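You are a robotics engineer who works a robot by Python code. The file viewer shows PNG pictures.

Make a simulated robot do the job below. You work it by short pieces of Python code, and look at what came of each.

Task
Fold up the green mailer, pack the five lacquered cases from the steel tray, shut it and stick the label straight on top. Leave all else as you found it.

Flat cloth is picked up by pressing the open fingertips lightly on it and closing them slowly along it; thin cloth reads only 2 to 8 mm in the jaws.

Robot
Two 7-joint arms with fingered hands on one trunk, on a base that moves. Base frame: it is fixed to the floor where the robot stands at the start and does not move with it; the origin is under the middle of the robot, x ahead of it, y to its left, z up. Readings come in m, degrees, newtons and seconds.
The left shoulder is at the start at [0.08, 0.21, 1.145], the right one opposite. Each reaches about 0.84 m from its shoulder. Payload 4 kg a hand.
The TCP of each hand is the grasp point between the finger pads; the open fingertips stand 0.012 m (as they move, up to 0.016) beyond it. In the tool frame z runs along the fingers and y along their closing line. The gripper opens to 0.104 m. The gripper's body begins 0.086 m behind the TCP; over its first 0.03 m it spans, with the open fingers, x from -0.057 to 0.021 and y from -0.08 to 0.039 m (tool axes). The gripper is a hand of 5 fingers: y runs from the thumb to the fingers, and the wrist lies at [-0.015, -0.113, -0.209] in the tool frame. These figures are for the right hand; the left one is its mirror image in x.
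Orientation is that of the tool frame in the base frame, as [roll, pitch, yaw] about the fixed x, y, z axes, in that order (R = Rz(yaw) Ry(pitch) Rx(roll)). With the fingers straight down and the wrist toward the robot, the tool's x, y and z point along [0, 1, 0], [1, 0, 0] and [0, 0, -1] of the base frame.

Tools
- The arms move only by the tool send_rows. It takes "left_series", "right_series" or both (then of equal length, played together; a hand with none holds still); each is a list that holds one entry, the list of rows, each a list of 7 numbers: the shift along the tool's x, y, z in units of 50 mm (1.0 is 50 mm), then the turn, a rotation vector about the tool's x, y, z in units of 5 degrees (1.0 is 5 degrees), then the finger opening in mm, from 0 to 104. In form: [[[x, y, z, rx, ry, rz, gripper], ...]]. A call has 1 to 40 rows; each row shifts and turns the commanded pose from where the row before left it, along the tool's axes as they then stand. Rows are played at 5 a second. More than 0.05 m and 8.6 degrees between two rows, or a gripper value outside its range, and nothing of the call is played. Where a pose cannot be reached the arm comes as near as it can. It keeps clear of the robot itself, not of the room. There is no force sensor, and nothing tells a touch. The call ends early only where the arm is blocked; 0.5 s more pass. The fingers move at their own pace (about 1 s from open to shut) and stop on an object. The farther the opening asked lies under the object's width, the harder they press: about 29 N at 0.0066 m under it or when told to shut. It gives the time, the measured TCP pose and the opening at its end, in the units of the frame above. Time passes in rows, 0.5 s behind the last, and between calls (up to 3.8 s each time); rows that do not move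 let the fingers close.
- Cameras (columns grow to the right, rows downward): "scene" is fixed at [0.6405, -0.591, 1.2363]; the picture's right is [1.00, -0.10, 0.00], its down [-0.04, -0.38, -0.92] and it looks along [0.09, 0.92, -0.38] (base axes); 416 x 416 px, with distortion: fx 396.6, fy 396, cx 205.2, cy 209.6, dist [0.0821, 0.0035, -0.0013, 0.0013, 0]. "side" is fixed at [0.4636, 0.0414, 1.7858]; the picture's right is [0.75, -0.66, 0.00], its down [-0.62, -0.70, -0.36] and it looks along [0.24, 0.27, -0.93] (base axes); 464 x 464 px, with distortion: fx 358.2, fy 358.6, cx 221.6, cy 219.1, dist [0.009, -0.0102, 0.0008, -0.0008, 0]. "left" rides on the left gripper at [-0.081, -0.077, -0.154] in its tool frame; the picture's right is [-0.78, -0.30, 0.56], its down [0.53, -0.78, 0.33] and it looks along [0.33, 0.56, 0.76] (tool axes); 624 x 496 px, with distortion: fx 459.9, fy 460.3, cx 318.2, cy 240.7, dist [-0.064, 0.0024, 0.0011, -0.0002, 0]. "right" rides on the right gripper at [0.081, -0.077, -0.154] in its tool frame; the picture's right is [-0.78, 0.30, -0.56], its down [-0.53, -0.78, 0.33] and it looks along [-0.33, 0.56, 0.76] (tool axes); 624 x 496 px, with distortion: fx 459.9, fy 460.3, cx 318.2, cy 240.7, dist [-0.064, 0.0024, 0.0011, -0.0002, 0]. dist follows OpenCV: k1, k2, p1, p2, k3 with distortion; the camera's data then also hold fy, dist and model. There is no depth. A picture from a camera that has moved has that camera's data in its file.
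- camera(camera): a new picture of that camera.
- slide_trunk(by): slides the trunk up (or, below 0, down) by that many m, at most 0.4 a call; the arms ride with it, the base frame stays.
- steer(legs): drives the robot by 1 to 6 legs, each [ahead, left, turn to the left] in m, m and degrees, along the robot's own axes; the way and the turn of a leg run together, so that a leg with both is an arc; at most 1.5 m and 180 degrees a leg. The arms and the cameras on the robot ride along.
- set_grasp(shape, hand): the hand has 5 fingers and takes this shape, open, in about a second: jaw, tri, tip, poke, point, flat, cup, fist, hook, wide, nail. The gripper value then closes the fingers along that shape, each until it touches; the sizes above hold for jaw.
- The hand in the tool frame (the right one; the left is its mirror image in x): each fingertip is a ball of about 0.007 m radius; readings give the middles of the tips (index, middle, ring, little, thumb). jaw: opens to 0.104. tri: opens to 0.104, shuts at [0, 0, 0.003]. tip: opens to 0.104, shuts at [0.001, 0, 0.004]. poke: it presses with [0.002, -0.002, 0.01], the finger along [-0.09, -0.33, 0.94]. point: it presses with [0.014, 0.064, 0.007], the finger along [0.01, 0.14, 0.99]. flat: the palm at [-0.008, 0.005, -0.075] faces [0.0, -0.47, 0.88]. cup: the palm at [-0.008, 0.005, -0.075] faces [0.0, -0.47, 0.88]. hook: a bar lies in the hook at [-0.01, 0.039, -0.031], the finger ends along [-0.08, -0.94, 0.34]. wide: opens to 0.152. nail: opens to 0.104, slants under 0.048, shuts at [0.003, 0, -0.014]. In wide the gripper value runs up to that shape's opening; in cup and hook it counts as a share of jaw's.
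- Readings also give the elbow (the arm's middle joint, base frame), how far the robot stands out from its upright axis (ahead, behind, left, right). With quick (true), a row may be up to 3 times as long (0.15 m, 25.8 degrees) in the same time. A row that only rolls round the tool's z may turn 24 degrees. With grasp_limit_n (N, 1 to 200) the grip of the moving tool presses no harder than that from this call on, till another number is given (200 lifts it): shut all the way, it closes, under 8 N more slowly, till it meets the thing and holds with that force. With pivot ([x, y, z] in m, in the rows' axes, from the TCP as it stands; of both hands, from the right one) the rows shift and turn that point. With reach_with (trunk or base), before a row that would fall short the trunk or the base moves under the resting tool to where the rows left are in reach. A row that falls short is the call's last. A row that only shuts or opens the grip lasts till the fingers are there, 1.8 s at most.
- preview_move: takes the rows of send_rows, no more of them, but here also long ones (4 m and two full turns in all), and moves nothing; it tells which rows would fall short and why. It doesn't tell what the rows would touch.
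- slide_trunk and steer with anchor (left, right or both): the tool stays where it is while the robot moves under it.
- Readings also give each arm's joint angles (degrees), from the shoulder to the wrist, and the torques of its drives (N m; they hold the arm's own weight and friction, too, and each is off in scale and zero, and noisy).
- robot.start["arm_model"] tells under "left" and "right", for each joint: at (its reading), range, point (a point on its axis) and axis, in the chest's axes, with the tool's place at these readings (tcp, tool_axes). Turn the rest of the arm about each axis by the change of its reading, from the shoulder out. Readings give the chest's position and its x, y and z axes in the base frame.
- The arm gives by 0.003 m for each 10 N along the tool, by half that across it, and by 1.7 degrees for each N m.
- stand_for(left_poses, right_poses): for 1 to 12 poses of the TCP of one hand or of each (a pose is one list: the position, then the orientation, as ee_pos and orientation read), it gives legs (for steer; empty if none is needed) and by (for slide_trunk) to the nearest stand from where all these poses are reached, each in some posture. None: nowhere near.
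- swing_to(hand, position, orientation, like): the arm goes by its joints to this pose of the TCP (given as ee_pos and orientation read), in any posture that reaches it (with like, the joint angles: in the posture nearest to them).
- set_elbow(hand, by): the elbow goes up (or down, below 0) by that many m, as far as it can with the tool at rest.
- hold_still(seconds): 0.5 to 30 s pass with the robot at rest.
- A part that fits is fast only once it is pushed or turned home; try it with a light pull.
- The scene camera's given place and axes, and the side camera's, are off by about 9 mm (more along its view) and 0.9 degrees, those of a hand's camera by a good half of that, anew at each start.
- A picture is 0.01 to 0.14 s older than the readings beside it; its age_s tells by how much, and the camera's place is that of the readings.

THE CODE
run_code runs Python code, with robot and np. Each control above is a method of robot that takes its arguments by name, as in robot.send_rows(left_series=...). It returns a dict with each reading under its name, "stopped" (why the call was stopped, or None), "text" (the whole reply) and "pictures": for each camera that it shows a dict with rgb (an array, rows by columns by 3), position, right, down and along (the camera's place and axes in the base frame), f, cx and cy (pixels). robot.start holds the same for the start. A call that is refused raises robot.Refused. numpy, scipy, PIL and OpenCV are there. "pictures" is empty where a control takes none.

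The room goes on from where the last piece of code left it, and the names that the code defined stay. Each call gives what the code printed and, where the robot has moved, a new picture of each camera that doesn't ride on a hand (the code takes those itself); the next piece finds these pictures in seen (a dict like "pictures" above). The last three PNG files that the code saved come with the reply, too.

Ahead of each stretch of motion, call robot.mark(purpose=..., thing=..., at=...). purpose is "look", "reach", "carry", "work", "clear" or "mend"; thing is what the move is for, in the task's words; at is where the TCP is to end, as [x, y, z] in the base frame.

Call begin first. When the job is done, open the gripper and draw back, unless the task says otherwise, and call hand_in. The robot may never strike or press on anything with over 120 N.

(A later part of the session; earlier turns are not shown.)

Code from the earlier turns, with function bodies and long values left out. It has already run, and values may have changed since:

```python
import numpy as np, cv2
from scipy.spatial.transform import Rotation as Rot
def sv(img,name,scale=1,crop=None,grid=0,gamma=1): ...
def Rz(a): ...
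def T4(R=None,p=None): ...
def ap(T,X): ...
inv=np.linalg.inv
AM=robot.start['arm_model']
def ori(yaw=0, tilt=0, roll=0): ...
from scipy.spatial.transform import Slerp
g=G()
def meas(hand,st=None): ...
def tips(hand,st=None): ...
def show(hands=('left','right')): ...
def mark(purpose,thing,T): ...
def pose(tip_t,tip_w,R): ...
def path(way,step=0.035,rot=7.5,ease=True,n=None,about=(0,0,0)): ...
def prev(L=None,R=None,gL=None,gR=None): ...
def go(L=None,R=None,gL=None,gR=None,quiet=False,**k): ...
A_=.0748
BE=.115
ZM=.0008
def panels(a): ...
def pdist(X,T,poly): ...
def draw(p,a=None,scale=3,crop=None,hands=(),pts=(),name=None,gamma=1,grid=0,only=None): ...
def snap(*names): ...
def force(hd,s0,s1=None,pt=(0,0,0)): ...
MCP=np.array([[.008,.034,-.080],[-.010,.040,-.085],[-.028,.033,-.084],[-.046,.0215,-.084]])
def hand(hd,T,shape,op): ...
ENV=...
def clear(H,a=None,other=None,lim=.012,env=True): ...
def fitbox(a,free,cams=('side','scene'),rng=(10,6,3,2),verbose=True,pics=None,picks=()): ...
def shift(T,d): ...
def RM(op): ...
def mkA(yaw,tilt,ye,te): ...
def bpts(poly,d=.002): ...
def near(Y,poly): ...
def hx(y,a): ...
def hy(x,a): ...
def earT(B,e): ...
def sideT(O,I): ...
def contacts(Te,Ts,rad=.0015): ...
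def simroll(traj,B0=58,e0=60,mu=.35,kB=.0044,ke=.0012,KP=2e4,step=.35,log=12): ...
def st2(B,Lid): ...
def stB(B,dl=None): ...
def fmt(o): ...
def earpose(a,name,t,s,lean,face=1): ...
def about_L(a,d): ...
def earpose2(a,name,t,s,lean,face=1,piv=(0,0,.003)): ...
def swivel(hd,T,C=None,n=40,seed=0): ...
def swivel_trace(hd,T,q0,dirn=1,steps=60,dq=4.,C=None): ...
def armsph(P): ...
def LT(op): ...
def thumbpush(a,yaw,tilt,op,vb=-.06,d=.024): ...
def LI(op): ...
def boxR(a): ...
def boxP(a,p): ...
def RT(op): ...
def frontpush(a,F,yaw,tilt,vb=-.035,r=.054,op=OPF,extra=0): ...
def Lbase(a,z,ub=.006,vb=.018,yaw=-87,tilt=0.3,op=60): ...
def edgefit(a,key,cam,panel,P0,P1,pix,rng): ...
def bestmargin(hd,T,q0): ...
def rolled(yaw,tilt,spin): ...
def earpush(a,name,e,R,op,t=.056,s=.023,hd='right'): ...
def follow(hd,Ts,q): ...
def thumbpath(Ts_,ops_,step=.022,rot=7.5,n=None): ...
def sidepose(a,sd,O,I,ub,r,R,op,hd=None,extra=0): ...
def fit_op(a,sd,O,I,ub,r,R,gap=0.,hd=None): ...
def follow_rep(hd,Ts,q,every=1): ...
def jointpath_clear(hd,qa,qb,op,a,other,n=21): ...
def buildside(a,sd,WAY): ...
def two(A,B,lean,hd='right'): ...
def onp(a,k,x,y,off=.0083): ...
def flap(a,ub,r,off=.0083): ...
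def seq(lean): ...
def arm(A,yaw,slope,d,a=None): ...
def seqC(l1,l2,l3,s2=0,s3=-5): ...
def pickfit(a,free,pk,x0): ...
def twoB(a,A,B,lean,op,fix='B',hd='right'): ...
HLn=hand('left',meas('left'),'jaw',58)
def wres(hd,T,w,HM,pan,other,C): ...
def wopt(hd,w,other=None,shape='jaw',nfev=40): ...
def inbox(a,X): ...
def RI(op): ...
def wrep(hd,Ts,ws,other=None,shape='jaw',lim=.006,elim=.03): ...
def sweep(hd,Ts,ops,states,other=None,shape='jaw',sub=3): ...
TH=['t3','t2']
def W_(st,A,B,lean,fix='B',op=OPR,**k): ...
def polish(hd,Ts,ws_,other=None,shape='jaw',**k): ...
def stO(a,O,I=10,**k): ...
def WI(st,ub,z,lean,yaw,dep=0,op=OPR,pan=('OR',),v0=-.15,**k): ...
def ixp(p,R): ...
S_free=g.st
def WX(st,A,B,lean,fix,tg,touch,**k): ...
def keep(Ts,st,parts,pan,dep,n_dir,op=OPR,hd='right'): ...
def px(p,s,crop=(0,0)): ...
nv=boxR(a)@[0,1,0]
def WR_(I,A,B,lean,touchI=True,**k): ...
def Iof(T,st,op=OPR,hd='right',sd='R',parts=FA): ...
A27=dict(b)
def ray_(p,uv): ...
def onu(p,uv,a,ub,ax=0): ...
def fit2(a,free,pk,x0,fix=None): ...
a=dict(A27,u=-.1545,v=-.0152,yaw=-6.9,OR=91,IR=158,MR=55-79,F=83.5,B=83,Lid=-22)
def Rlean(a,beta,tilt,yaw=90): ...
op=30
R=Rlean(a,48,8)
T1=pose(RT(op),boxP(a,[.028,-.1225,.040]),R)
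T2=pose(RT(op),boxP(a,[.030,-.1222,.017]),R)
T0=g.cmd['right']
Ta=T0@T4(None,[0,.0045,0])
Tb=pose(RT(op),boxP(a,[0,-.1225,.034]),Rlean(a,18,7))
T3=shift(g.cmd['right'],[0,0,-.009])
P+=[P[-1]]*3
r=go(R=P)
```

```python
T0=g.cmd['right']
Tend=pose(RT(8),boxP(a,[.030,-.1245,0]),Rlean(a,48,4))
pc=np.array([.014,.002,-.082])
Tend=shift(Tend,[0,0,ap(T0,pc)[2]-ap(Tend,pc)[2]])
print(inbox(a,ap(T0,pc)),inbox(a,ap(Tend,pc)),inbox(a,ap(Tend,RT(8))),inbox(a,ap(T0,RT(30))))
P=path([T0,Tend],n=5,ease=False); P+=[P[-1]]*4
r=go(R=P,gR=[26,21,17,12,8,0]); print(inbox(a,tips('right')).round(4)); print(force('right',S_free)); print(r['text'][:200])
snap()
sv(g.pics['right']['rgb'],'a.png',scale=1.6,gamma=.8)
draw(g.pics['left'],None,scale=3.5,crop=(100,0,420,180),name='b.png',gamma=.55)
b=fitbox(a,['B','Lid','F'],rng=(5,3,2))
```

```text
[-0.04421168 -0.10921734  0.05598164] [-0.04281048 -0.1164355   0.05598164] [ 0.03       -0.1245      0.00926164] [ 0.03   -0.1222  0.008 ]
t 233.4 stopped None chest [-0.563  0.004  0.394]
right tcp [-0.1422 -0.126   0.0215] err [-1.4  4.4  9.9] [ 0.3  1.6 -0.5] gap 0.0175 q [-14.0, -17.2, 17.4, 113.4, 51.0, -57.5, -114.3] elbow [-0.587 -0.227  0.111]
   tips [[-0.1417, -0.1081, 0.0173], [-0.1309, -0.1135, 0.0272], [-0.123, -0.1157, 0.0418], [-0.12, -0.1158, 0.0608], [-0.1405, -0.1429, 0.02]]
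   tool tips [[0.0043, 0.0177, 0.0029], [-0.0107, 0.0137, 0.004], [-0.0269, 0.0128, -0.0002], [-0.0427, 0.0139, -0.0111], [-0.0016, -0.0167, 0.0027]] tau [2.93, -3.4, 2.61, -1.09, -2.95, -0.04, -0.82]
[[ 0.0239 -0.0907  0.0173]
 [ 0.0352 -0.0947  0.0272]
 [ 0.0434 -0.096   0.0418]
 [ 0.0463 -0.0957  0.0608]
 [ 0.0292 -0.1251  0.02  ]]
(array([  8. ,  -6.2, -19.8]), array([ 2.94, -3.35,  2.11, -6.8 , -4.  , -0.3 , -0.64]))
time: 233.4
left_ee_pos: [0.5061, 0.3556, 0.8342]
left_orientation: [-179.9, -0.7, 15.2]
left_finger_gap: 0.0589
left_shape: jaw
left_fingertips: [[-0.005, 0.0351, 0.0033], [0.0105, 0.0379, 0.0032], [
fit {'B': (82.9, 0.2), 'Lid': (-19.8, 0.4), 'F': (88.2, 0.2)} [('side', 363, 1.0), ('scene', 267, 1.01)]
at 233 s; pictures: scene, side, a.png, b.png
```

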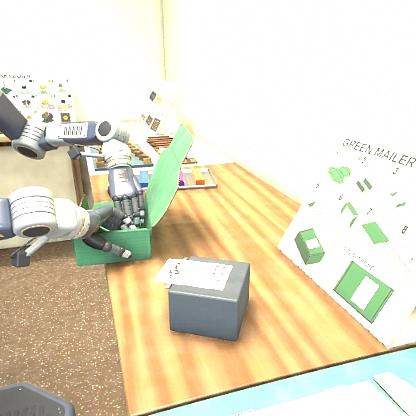

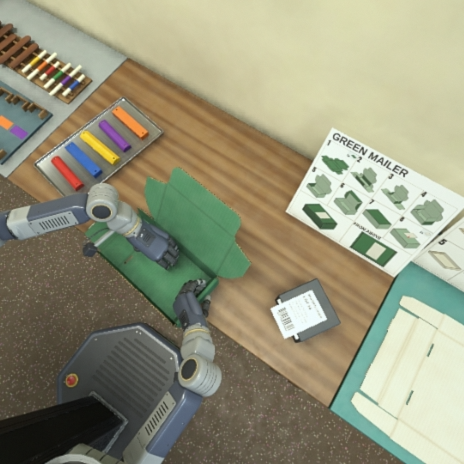

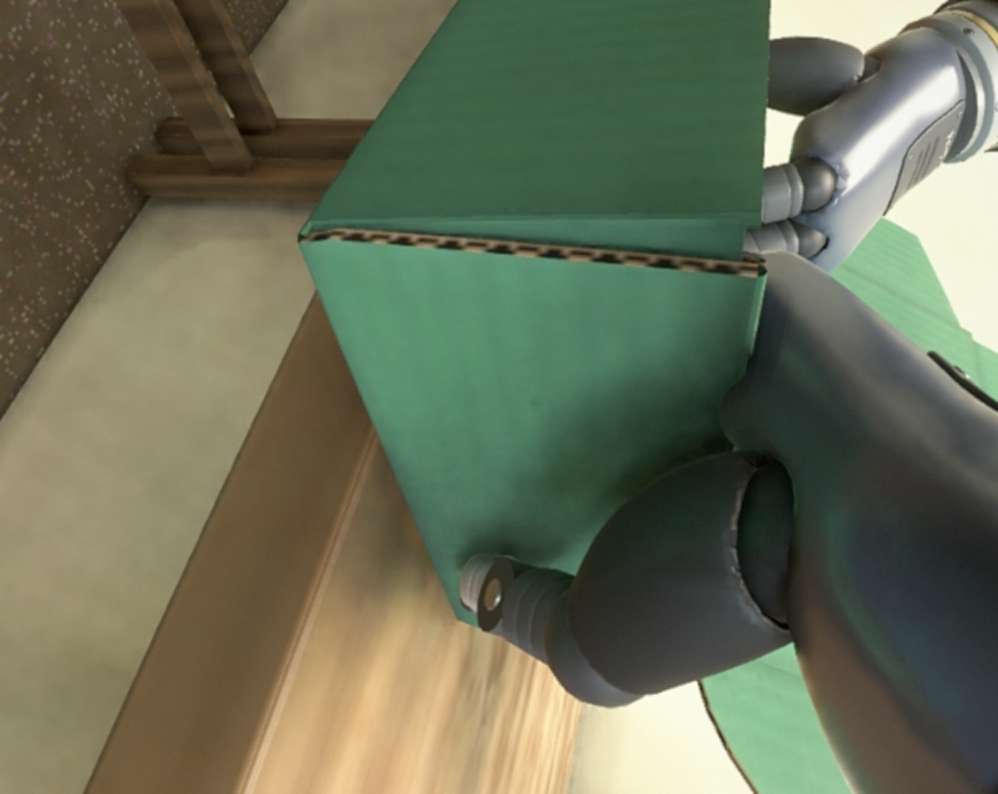

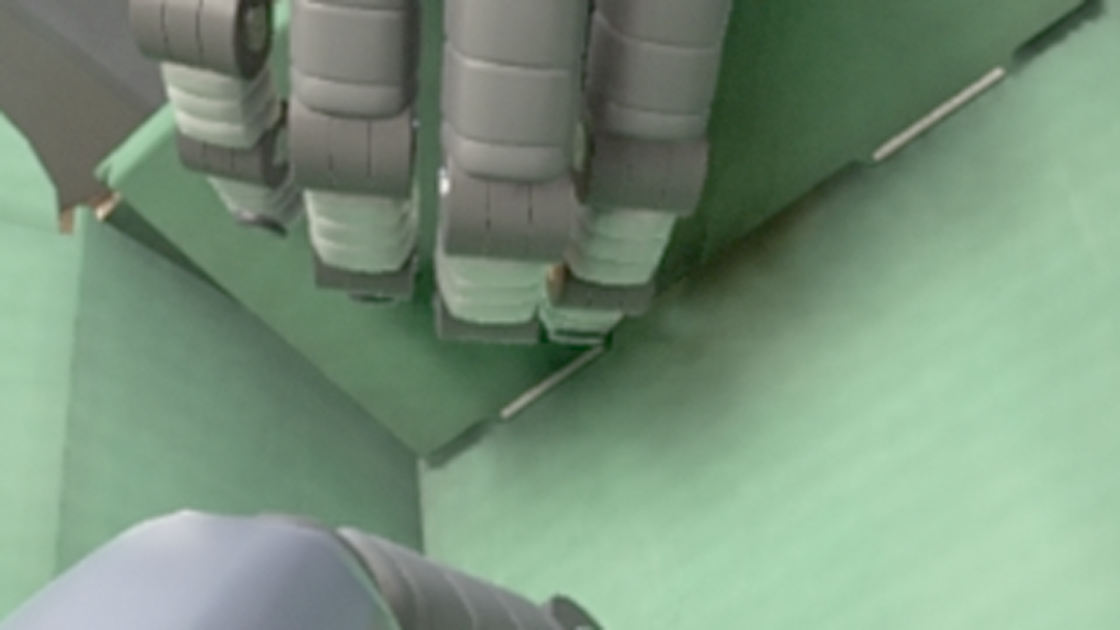

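```python
T0=g.cmd['right']; T1=shift(T0,nv*.001+[0,0,.0105])
P=path([T0,T1],n=5,ease=False); P+=[P[-1]]*2
r=go(R=P,gR=0); print(inbox(a,tips('right')).round(4)); print(force('right',S_free))
snap('left','right')
sv(g.pics['right']['rgb'],'a.png',scale=12,crop=(430,110,500,190),gamma=.8)
draw(g.pics['left'],None,scale=3.5,crop=(100,0,420,180),name='b.png',gamma=.55)
```

```text
t 234.9 stopped None chest [-0.562  0.004  0.394]
right tcp [-0.1413 -0.1271  0.0208] err [-0.7  2.3 -1.3] [-0.2  1.4 -0.6] gap 0.0132 q [-14.1, -17.1, 17.3, 114.0, 49.9, -57.9, -113.6] elbow [-0.587 -0.227  0.111]
   tips [[-0.142, -0.1141, 0.015], [-0.1316, -0.1168, 0.028], [-0.1219, -0.1198, 0.0405], [-0.1205, -0.1201, 0.0602], [-0.1402, -0.1412, 0.0194]]
   tool tips [[0.0057, 0.0126, 0.0031], [-0.011, 0.0113, 0.0018], [-0.027, 0.0096, 0.0004], [-0.0423, 0.0102, -0.0121], [-0.001, -0.014, 0.0022]] tau [1.79, 3.18, 1.87, 5.81, -0.24, 1.48, -0.8]
[[ 0.0243 -0.0967  0.015 ]
 [ 0.0349 -0.0981  0.028 ]
 [ 0.045  -0.0999  0.0405]
 [ 0.0464 -0.1001  0.0602]
 [ 0.0294 -0.1233  0.0194]]
(array([ 7.5, -3. , -2.7]), array([ 1.8 ,  3.23,  1.37,  0.1 , -1.29,  1.22, -0.62]))
at 235 s; pictures: scene, side, a.png, b.png
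```

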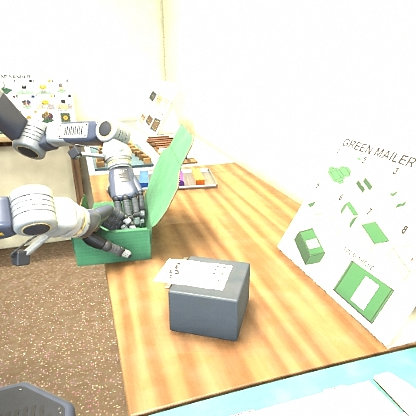

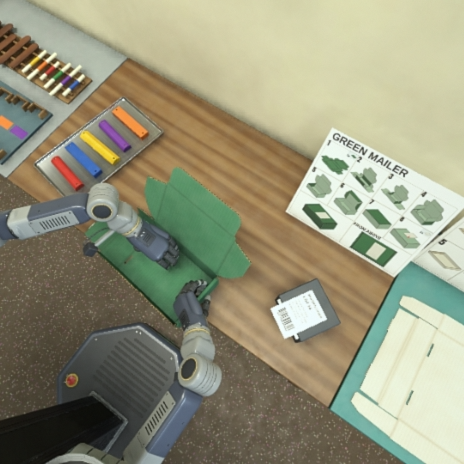

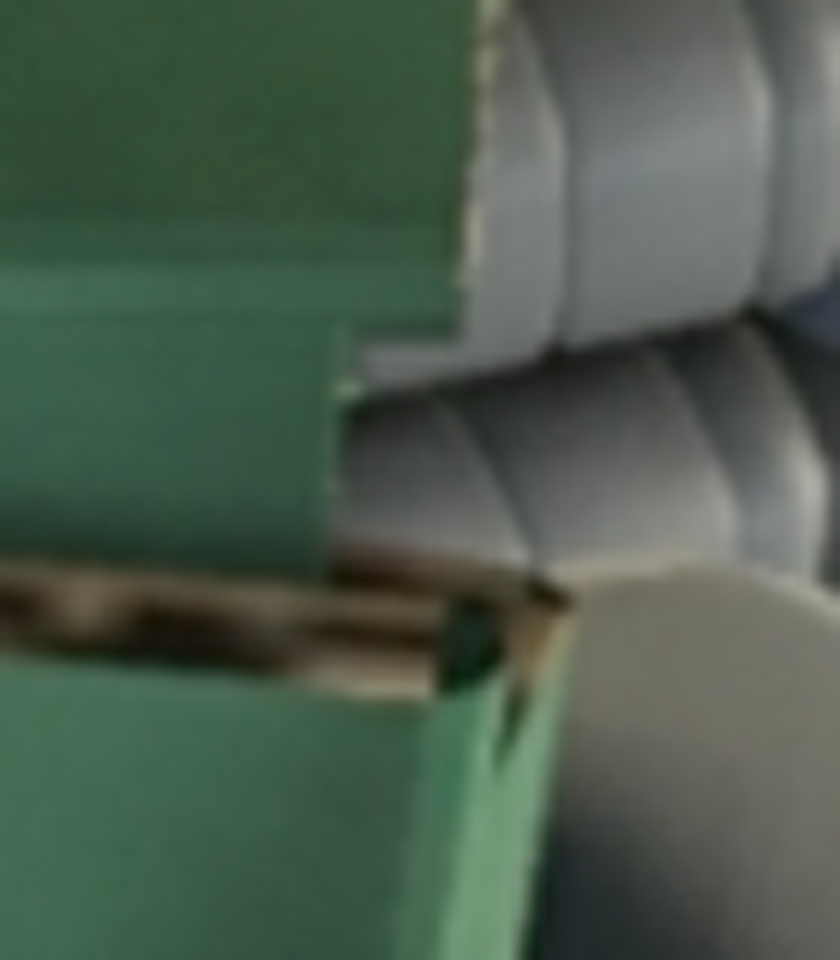

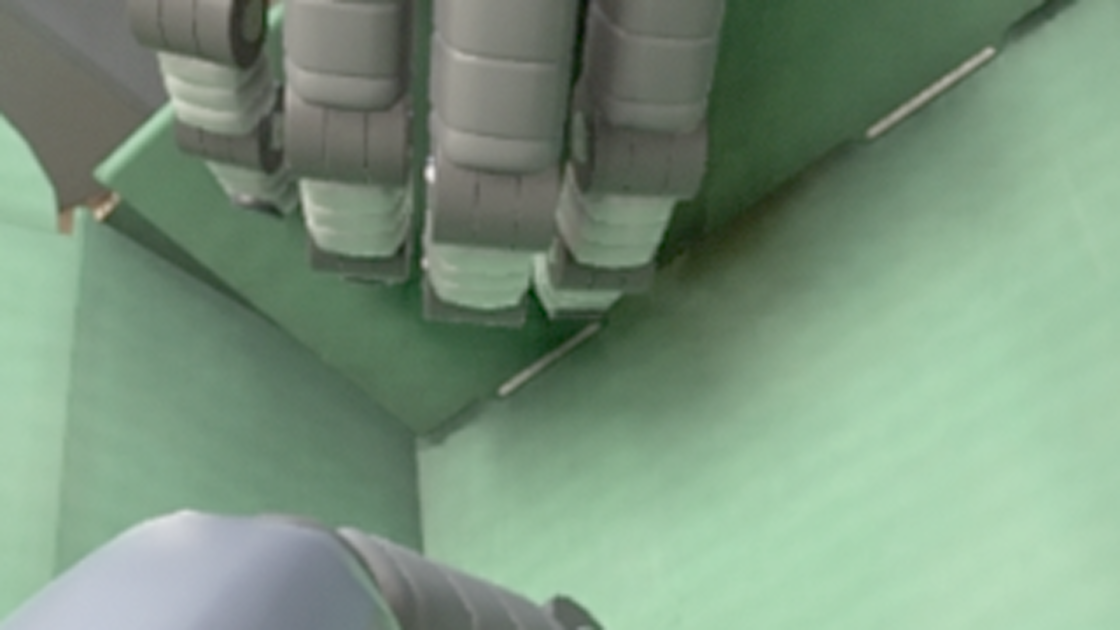

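```python
T0=g.cmd['right']; T1=shift(T0,[0,0,.008])
P=path([T0,T1],n=4,ease=False); P+=[P[-1]]*2
r=go(R=P,gR=0); print(inbox(a,tips('right')).round(4)); print(force('right',S_free)); show(('left',))
snap('left','right')
sv(g.pics['right']['rgb'],'a.png',scale=12,crop=(430,110,500,190),gamma=.8)
draw(g.pics['left'],None,scale=3.5,crop=(100,0,420,180),name='b.png',gamma=.55)
```

```text
t 236.7 stopped None chest [-0.561  0.003  0.394]
right tcp [-0.1395 -0.1298  0.0251] err [ 1.2 -0.4 -5. ] [-0.8  1.1 -0.8] gap 0.0072 q [-14.0, -17.1, 17.5, 114.6, 49.5, -58.0, -113.6] elbow [-0.585 -0.229  0.111]
   tips [[-0.1421, -0.1219, 0.0184], [-0.1291, -0.1222, 0.0305], [-0.1213, -0.1229, 0.0455], [-0.1193, -0.1224, 0.0644], [-0.1401, -0.1411, 0.0218]]
   tool tips [[0.0073, 0.0074, 0.0023], [-0.0104, 0.0086, 0.0036], [-0.0267, 0.009, -0.0009], [-0.0418, 0.0103, -0.0123], [0.0019, -0.0115, 0.0023]] tau [0.92, 7.67, 0.44, 10.83, 2.31, 2.07, -0.77]
[[ 0.0251 -0.1044  0.0184]
 [ 0.0381 -0.1031  0.0305]
 [ 0.0459 -0.1029  0.0455]
 [ 0.0478 -0.1022  0.0644]
 [ 0.0295 -0.1233  0.0218]]
(array([ 4.1,  0.9, 10.9]), array([ 0.93,  7.72, -0.06,  5.12,  1.26,  1.81, -0.59]))
t 236.7 stopped None chest [-0.561  0.003  0.394]
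left tcp [-0.131   0.0375  0.0132] err [ 1.7 -1.3 13.4] [ 0.4 -0.3  0. ] gap 0.0587 q [40.0, 44.7, -80.2, 88.6, 71.2, -70.2, -49.3] elbow [-0.332  0.362  0.179]
   tips [[-0.1344, 0.0034, 0.0099], [-0.1189, 0.002, 0.0097], [-0.1025, 0.0015, 0.0136], [-0.0876, -0.001, 0.0254], [-0.1321, 0.0747, 0.011]]
   tool tips [[-0.0046, 0.0339, 0.0032], [0.0108, 0.0359, 0.0035], [0.0272, 0.0369, -0.0003], [0.0421, 0.04, -0.012], [0.0002, -0.0373, 0.0023]] tau [-0.38, 2.36, -3.45, -2.9, -1.55, -1.05, -0.42]
at 237 s; pictures: scene, side, a.png, b.png
```

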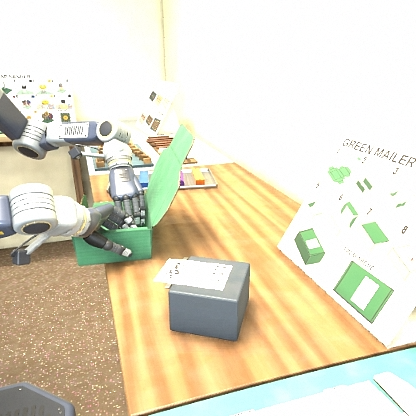

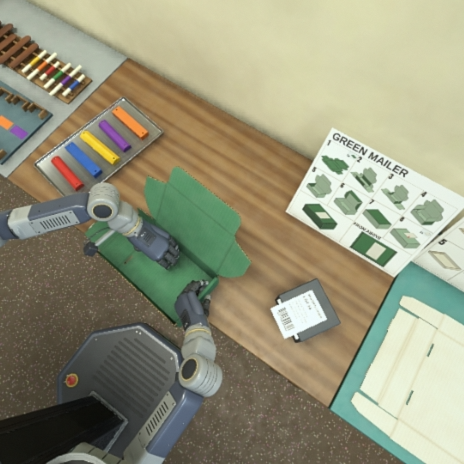

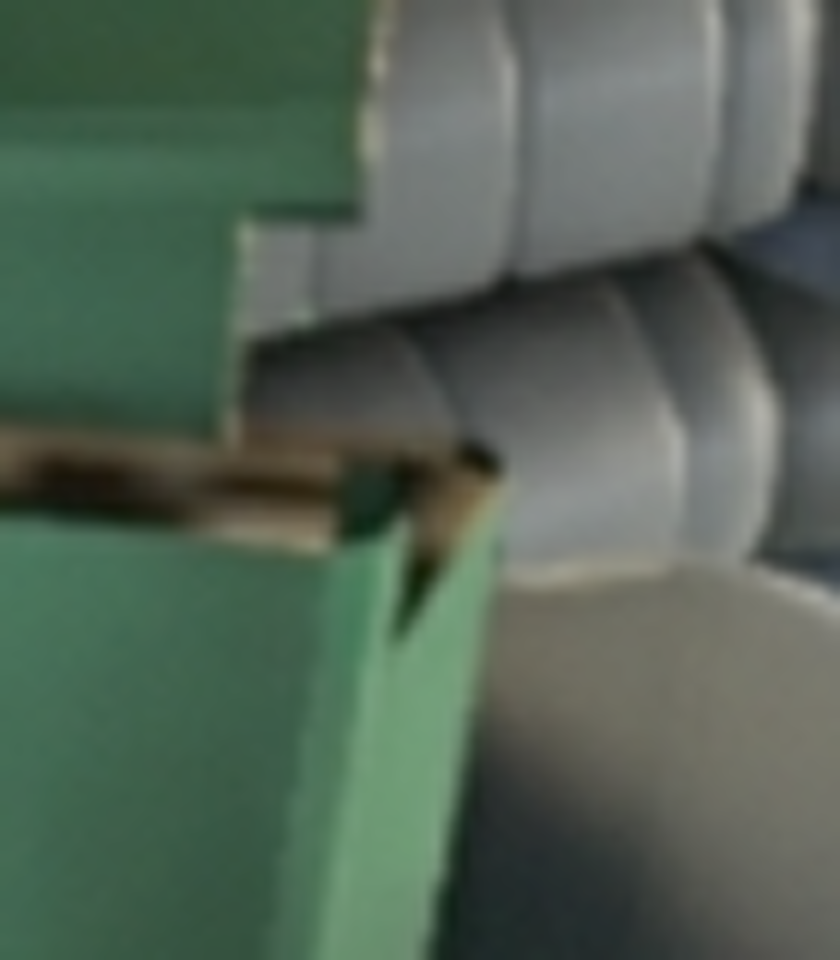

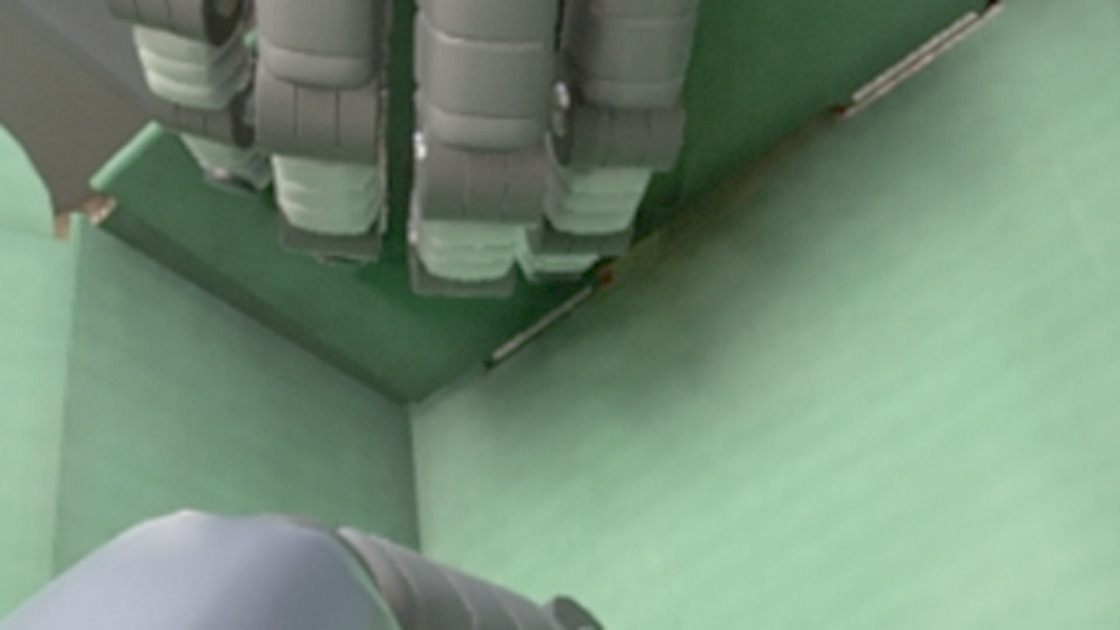

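```python
T0=g.cmd['right']; T1=shift(T0,[0,0,-.023])
P=path([T0,T1],n=6,ease=False); P+=[P[-1]]*3
r=go(R=P,gR=0,grasp_limit_n=14); print(inbox(a,tips('right')).round(4)); print(force('right',S_free)); print(r['text'][-400:]); print([k for k in r if k not in g.log[-2]])
snap()
sv(g.pics['right']['rgb'],'a.png',scale=12,crop=(430,110,500,190),gamma=.8)
draw(g.pics['left'],None,scale=3.5,crop=(100,0,420,180),name='b.png',gamma=.55)
```

```text
t 238.8 stopped None chest [-0.563  0.004  0.393]
right tcp [-0.1391 -0.1292  0.0224] err [ 1.6  0.2 15.3] [ 0.1  1.3 -1.2] gap 0.009 q [-14.0, -16.7, 17.5, 113.4, 50.2, -57.3, -113.5] elbow [-0.583 -0.226  0.112]
   tips [[-0.141, -0.1209, 0.0164], [-0.1289, -0.1225, 0.0286], [-0.1199, -0.1239, 0.0434], [-0.1187, -0.1226, 0.0617], [-0.1385, -0.1416, 0.0205]]
   tool tips [[0.0065, 0.0078, 0.0024], [-0.0108, 0.0079, 0.0029], [-0.0278, 0.008, -0.0006], [-0.0418, 0.0103, -0.0123], [-0.0002, -0.0123, 0.0021]] tau [0.2, -4.89, -0.23, -3.73, -2.42, -1.35, -0.74]
[[ 0.0261 -0.1033  0.0164]
 [ 0.0383 -0.1035  0.0286]
 [ 0.0474 -0.1038  0.0434]
 [ 0.0484 -0.1023  0.0617]
 [ 0.031  -0.1235  0.0205]]
(array([  9.2,   1. , -26.2]), array([ 0.21, -4.84, -0.73, -9.44, -3.47, -1.61, -0.56]))
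9, -0.23, -3.73, -2.42, -1.35, -0.74]
right_elbow: [0.1271, -0.0038, 0.9333]
right joints allow a turn about the tool's z of: [70.0, -110.0]
trunk travel left (down, up): [-0.59, 0.25]
robot x, y, heading: [0.0979, 0.2265, 13.1]
stands out: [0.491, 0.27, 0.436, 0.298]
chest position: [0.0945, 0.2243, 1.2144]
chest axes: [[0.9748, 0.2229, 0.0025], [-0.2229, 0.9748, -0.0007], [-0.0026, 0.0002, 1.0]]
['pictures']
at 239 s; pictures: scene, side, a.png, b.png
```

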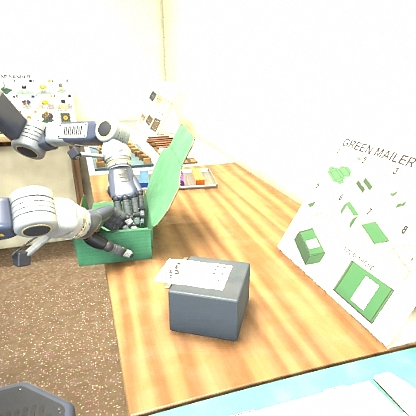

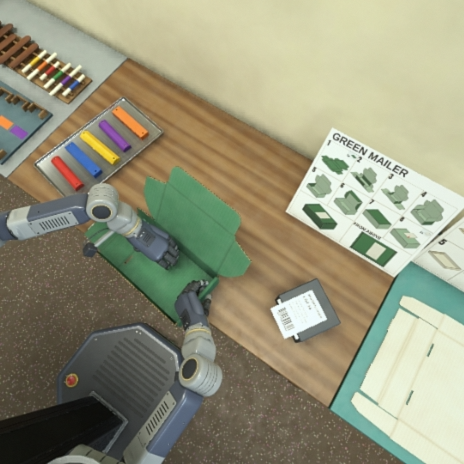

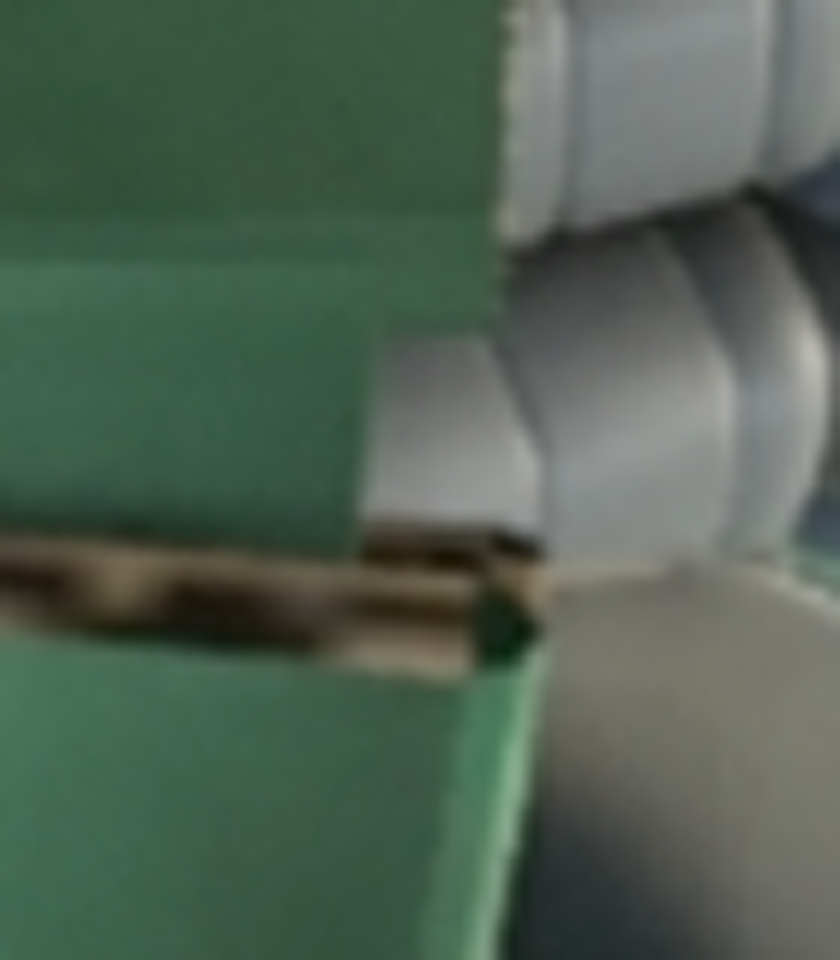

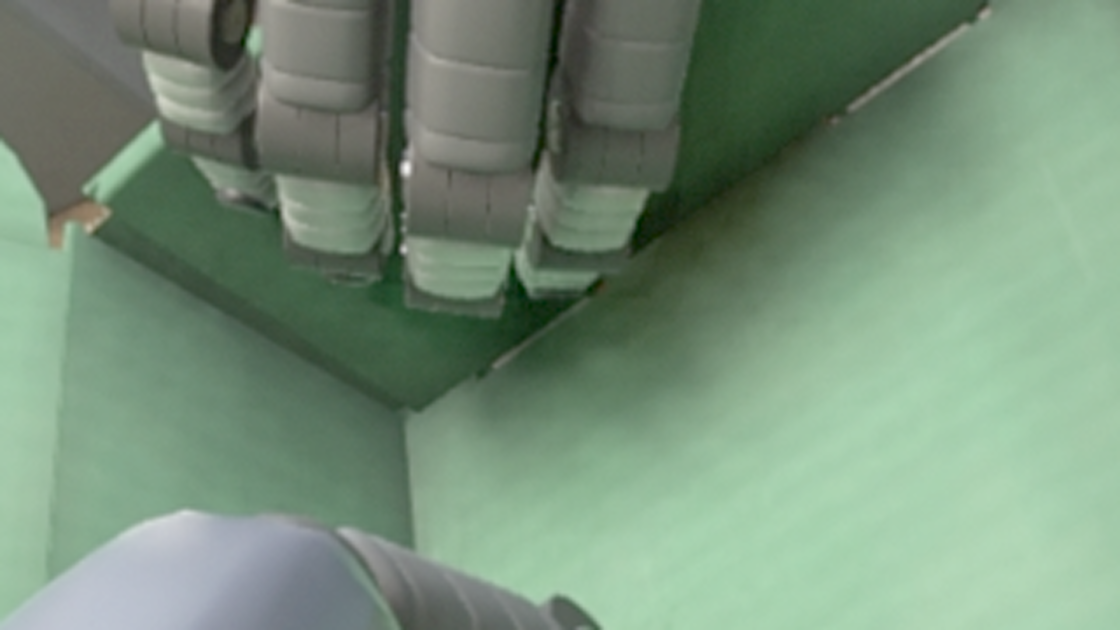

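```python
print(any('click' in l.get('text','') for l in g.log[-12:]))
a=dict(a,IR=180,MR=0,OR=91,F=85,B=83)
b=fitbox(a,['u','v','yaw','B','Lid','F'],rng=(4,3,2)); 
draw(g.pics['left'],b,scale=1.5,name='a.png',gamma=.7)
draw(g.pics['side'],b,scale=5,crop=(80,170,290,360),name='b.png',gamma=.8)
draw(g.pics['right'],b,scale=1.5,name='c.png',gamma=.7)
print(ENV); print(AM['left']['range'])
```

```text
False
fit {'u': (-155.1, 0.1), 'v': (-16.4, 0.2), 'yaw': (-5.9, 0.0), 'B': (82.0, 0.3), 'Lid': (-19.2, 0.4), 'F': (90.2, 0.2)} [('side', 361, 0.57), ('scene', 240, 1.0)]
{'table': ([0.1, 0, -0.0145], 0, [0.29, 1.2, 0.015]), 'disp': ([-0.031, -0.3645, 0.037], -32.7, [0.055, 0.058, 0.037]), 'tray': ([0.048, 0.405, 0.008], -9.5, [0.18, 0.1, 0.018]), 'wall': ([0.485, 0, 0.3], 0, [0.1, 2, 0.5]), 'label': ([-0.0546, -0.3508, 0.074], -32.7, [0.058, 0.038, 0.001])}
[[-107.0, 107.0], [-66.0, 124.0], [-147.0, 147.0], [2.0, 147.0], [-164.0, 164.0], [-115.0, 115.0], [-172.0, 172.0]]
at 239 s; pictures: a.png, b.png, c.png
```

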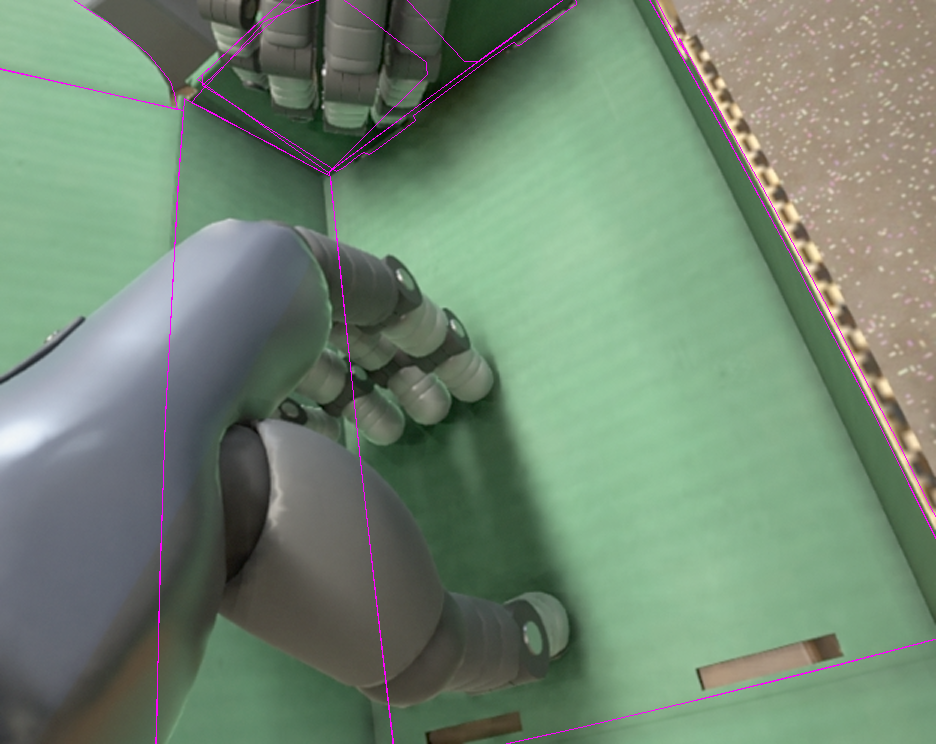

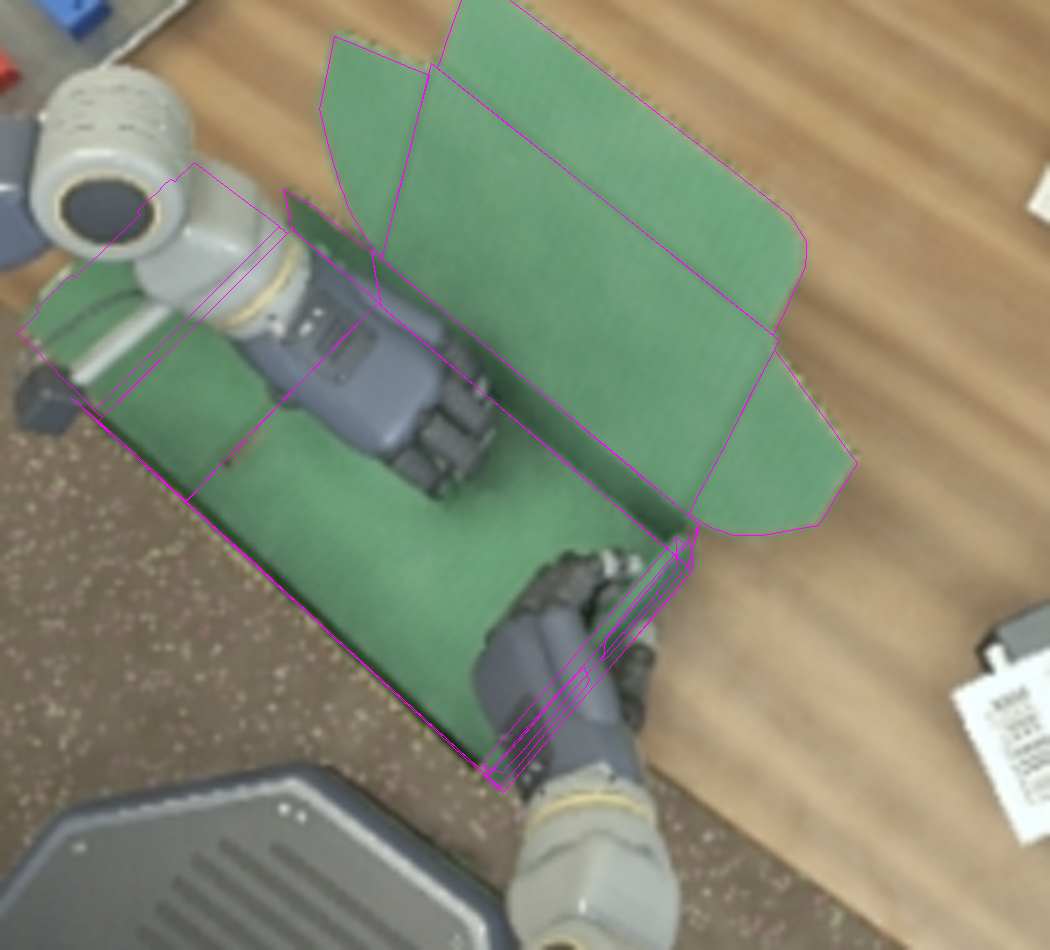

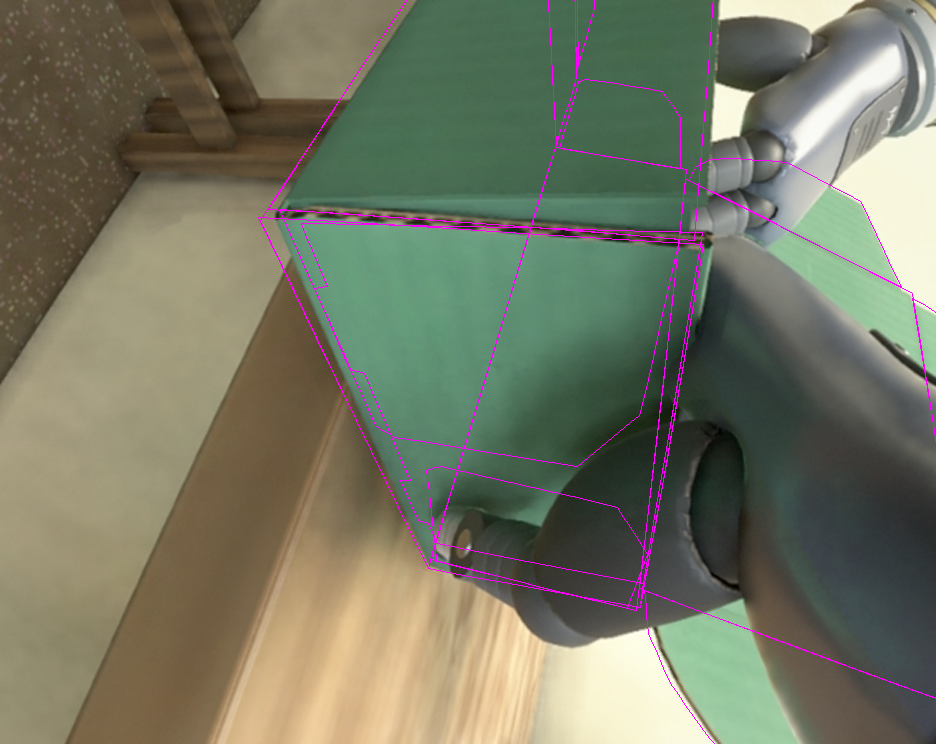

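```python
A29=dict(b,u=-.1535,v=-.0157,yaw=-6.2,F=86,B=83,Lid=-21)
def Tbox(a): return T4(Rz(a['yaw']),[a['u'],a['v'],0])
an=dict(A29,u=-.10,v=-.025,yaw=0.)
Trel=inv(Tbox(A29))@T4(g.cmd['right'][:3,:3],meas('right')[:3,3]); TRn=Tbox(an)@Trel
HRn=hand('right',TRn,'jaw',9); print(clear(HRn,lim=.06))
OPE=58; lt,li=RT(OPE),LI(OPE)
def Lside(a,yaw,lean,tilt=0): return boxR(a)@ori(yaw,tilt,-lean)
def earpt(a,name,e,t,s,off=.0083):
    b_=dict(a); b_[name]=e; su=1 if name[1]=='B' else -1; sv_=1 if name[2]=='L' else -1
    return inbox(a,ap(panels(b_)[name][0],[su*(A_+s),sv_*(BE+t),ZM-off])),b_
FL_=['i3','m3','r3','i2','m2','r2','l3']
def WE(a,name,e,t,s,tp,parts,yaw,lean,dep=0,op=OPE,**k):
    p,b_=earpt(a,name,e,t,s,.0083-dep); T=pose(tp,boxP(a,p),Lside(a,yaw,lean))
    d=dict(a=b_,op=op,T=T,tg=[(tp,p,[.5,.5,.5])],touch=[(parts,name,dep)],me=.015,wR=.15,wp=0,mb=.005,mt=.005); d.update(k); return d
def earplan1(a):
    return [WE(a,'eFL',0,.050,.040,lt,TH,8,42,-.006),WE(a,'eFL',30,.051,.040,lt,TH,8,45),WE(a,'eFL',62,.052,.040,lt,TH,6,48),WE(a,'eFL',95,.053,.040,lt,TH,2,50),WE(a,'eFL',126,.056,.040,lt,TH,0,50)]
ws=earplan1(an); Ts=[wopt('left',w,HRn) for w in ws]; wrep('left',Ts,ws,HRn,lim=.012)
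Thov=shift(Ts[0],[-.004,.0,.062])
T0=g.cmd['left']; V1=shift(T0,[0,.002,.05]); V2=T4(Slerp([0,1],Rot.from_matrix([T0[:3,:3],Thov[:3,:3]]))(.25).as_matrix(),T0[:3,3]+[-.005,.025,.105])
PL=path([T0,V1,V2,Thov],step=.03)
follow_rep('left',PL+path([Thov]+Ts),g.st['left_joint angles'],2); print(len(PL))
TR0=g.cmd['right']; TR1=T4(TR0[:3,:3],meas('right')[:3,3]+[0,0,-.001])
N=len(PL); k0=5
fr_=np.r_[np.zeros(k0),(1-np.cos(np.linspace(0,np.pi,N-k0+1)[1:]))/2]
sts=[dict(A29,**{k:A29[k]+(an[k]-A29[k])*f for k in ('u','v','yaw')}) for f in fr_]
PR=path([TR0,TR1],n=3,ease=False)+[TR1]*(k0-3)+[shift(Tbox(s_)@Trel,[0,0,-.001]) for s_ in sts[k0:]]
sweep('left',PL,58,sts,[hand('right',T,'jaw',9) for T in PR][-1])
r=prev(L=PL,R=PR)
```

```text
{'table': ('i3', 8.3)}
0 (8, 0, -42) th [-92 165  40] ix [-19 170  43] {'eFL': ('t3', 6.0)}
1 (8, 0, -45) th [-60 164  42] ix [ 13 169  45] {'eFL': ('t3', -0.0)}
2 (6, 0, -48) th [-36 147  44] ix [ 37 149  47] {'eFL': ('t3', -0.0)}
3 (2, 0, -50) th [-24 118  44] ix [ 49 117  49] {'eFL': ('t3', 0.0), 'eBL': ('m1', 5.0)}
4 (0, 0, -50) th [-28  88  44] ix [45 83 48] {'B': ('m2', 9.3), 'eFL': ('t3', 0.0), 'eBL': ('m1', 6.6)}
0 [ 40.  45. -80.  88.  72. -70. -50.] 0.0 45 [-0.34  0.36  0.18]
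2 [ 41.  49. -78.  93.  75. -73. -43.] 0.0 42 [-0.33  0.37  0.19]
4 [ 47.  49. -76.  99.  76. -73. -30.] 0.0 42 [-0.35  0.39  0.19]
6 [ 55.  45. -77. 104.  74. -71. -21.] 0.0 43 [-0.38  0.39  0.18]
8 [ 64.  38. -79. 108.  69. -70. -12.] 0.0 39 [-0.42  0.39  0.16]
10 [ 75.  31. -82. 112.  64. -70.  -4.] 0.0 32 [-0.46  0.36  0.14]
12 [ 88.  20. -85. 116.  56. -74.   1.] 0.0 19 [-0.5   0.32  0.11]
14 [ 91.  -6. -71. 120.  41. -89.  -6.] 0.0 16 [-0.5   0.17  0.1 ]
16 [ 79. -12. -54. 123.  37. -88.  -1.] 0.0 24 [-0.51  0.14  0.1 ]
18 [ 72. -15. -45. 121.  37. -84.  -3.] 0.0 26 [-0.52  0.13  0.11]
20 [ 68. -17. -38. 114.  38. -78. -10.] 0.0 33 [-0.53  0.12  0.11]
22 [ 64.  -2. -47. 103.  47. -69.   2.] 0.0 43 [-0.51  0.2   0.09]
24 [ 57.   3. -52.  99.  49. -63.   6.] 0.0 48 [-0.49  0.22  0.09]
18
{'base': ('m3', 0.3, 0), 'table': ('m3', 1.3, 0)}
preview: every row is in reach
left fingertips at the last pose, as now bent (base frame): [[0.489, 0.462, 0.925], [0.487, 0.474, 0.914], [0.482, 0.487, 0.906], [0.478, 0.506, 0.905], [0.42, 0.44, 0.921]]
right fingertips at the last pose, as now bent (base frame): [[0.599, 0.206, 0.837], [0.611, 0.208, 0.849], [0.62, 0.21, 0.864], [0.62, 0.211, 0.882], [0.608, 0.187, 0.841]]
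at 239 s; pictures: scene, side
```

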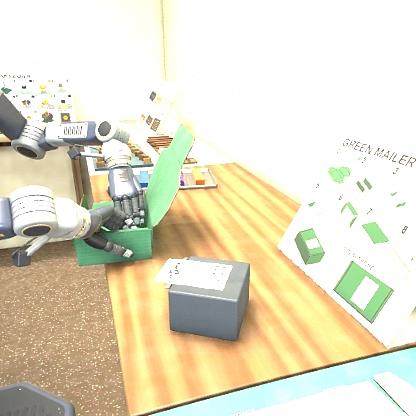

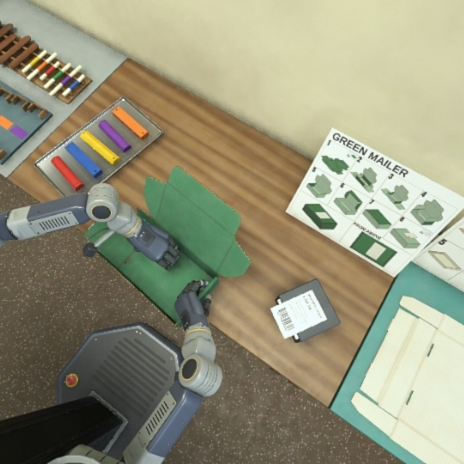

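```python
an=dict(A29,u=-.078,v=-.028,yaw=0.)
TRn=Tbox(an)@Trel; HRn=hand('right',TRn,'jaw',9); print(clear(HRn,lim=.06))
ws=earplan1(an); Ts=[wopt('left',w,HRn) for w in ws]
Thov=shift(Ts[0],[-.004,.0,.055])
T0=g.cmd['left']; V1=shift(T0,[0,.002,.05]); V2=T4(Slerp([0,1],Rot.from_matrix([T0[:3,:3],Thov[:3,:3]]))(.25).as_matrix(),T0[:3,3]+[.003,.022,.105])
PL=[T0]+path([T0,V1,V2,Thov],step=.03)
N=len(PL); k0=5; k1=N-3
fr_=np.r_[np.zeros(k0),(1-np.cos(np.linspace(0,np.pi,k1-k0+1)[1:]))/2,np.ones(N-k1)]
sts=[dict(A29,**{k:A29[k]+(an[k]-A29[k])*f for k in ('u','v','yaw')}) for f in fr_]
PR=path([TR0,TR1],n=2,ease=False)+[TR1]*(k0-2)+[shift(Tbox(s_)@Trel,[0,0,-.001-(.0035*(i+k0-k1+1) if i+k0>=k1 else 0)]) for i,s_ in enumerate(sts[k0:])]
sweep('left',PL,58,sts,HRn); print(N,[round(T[2,3],4) for T in PR])
r=prev(L=PL,R=PR)
if 'short' not in r['text']:
    mark('carry','green mailer: square onto the table, left hand to the left ears',PR[-1])
    r=go(L=PL,R=PR,gL=60,gR=0,grasp_limit_n=200)
    snap()
    a=fitbox(an,['u','v','yaw','B','Lid','F','OL'],rng=(6,4,3,2))
    draw(g.pics['left'],a,scale=1.5,name='a.png',gamma=.7)
    draw(g.pics['side'],a,scale=5,crop=(90,150,300,340),name='b.png',gamma=.8)
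```

```text
{'table': ('i3', 8.3)}
{'base': ('t3', -7.7, 1), 'B': ('l3', 6.6, 0), 'table': ('m3', -11.5, 0)}
19 [np.float64(0.0142), np.float64(0.0214), np.float64(0.0214), np.float64(0.0214), np.float64(0.0214), np.float64(0.0214), np.float64(0.0214), np.float64(0.0214), np.float64(0.0214), np.float64(0.0214), np.float64(0.0214), np.float64(0.0214), np.float64(0.0214), np.float64(0.0214), np.float64(0.0214), np.float64(0.0214), np.float64(0.0179), np.float64(0.0144), np.float64(0.0109)]
preview: every row is in reach
left fingertips at the last pose, as now bent (base frame): [[0.512, 0.464, 0.918], [0.509, 0.476, 0.907], [0.504, 0.489, 0.899], [0.5, 0.508, 0.898], [0.442, 0.442, 0.914]]
right fingertips at the last pose, as now bent (base frame): [[0.621, 0.208, 0.827], [0.633, 0.21, 0.839], [0.642, 0.212, 0.853], [0.642, 0.213, 0.872], [0.631, 0.189, 0.83]]
t 243.7 stopped None chest [-0.563  0.002  0.394]
left tcp [-0.1392  0.1429  0.0956] err [-1.2 -1.  -1. ] [-0.1 -0.2 -0.3] gap 0.0607 q [91.8, -13.8, -66.1, 119.7, 33.6, -85.9, -0.7] elbow [-0.497  0.134  0.107]
   tips [[-0.1011, 0.1409, 0.0963], [-0.1027, 0.1541, 0.0859], [-0.1053, 0.1681, 0.0777], [-0.1048, 0.1873, 0.0764], [-0.1769, 0.1356, 0.0932]]
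   tool tips [[-0.0057, 0.0375, 0.0044], [0.0111, 0.0377, 0.0032], [0.0272, 0.0369, -0.0003], [0.0421, 0.04, -0.012], [-0.0001, -0.0383, 0.0031]] tau [0.18, -1.21, -1.02, 5.28, 0.97, 0.65, 0.0]
right tcp [-0.0496 -0.14    0.0211] err [ 1.8 -0.7 10.2] [-0.1  1.1 -0.3] gap 0.0071 q [-11.2, 6.0, 24.1, 95.5, 50.0, -73.2, -123.8] elbow [-0.471 -0.196  0.095]
   tips [[-0.0506, -0.1318, 0.0176], [-0.0409, -0.1314, 0.0265], [-0.0317, -0.1327, 0.0413], [-0.0291, -0.1332, 0.0616], [-0.0473, -0.1493, 0.019]]
   tool tips [[0.0033, 0.0081, 0.0021], [-0.0098, 0.0086, 0.0031], [-0.0269, 0.0077, -0.0003], [-0.0435, 0.008, -0.0123], [-0.0002, -0.0094, 0.0026]] tau [0.2, 0.93, -0.92, -0.18, -1.71, 0.17, -0.56]
fit {'u': (-74.6, 0.2), 'v': (-28.0, 0.3), 'yaw': (0.6, 0.1), 'B': (85.0, 0.4), 'Lid': (-23.2, 0.6), 'F': (85.3, 0.2), 'OL': (10.3, 0.3)} [('side', 382, 0.94), ('scene', 243, 1.56)]
at 244 s; pictures: scene, side, a.png, b.png
```

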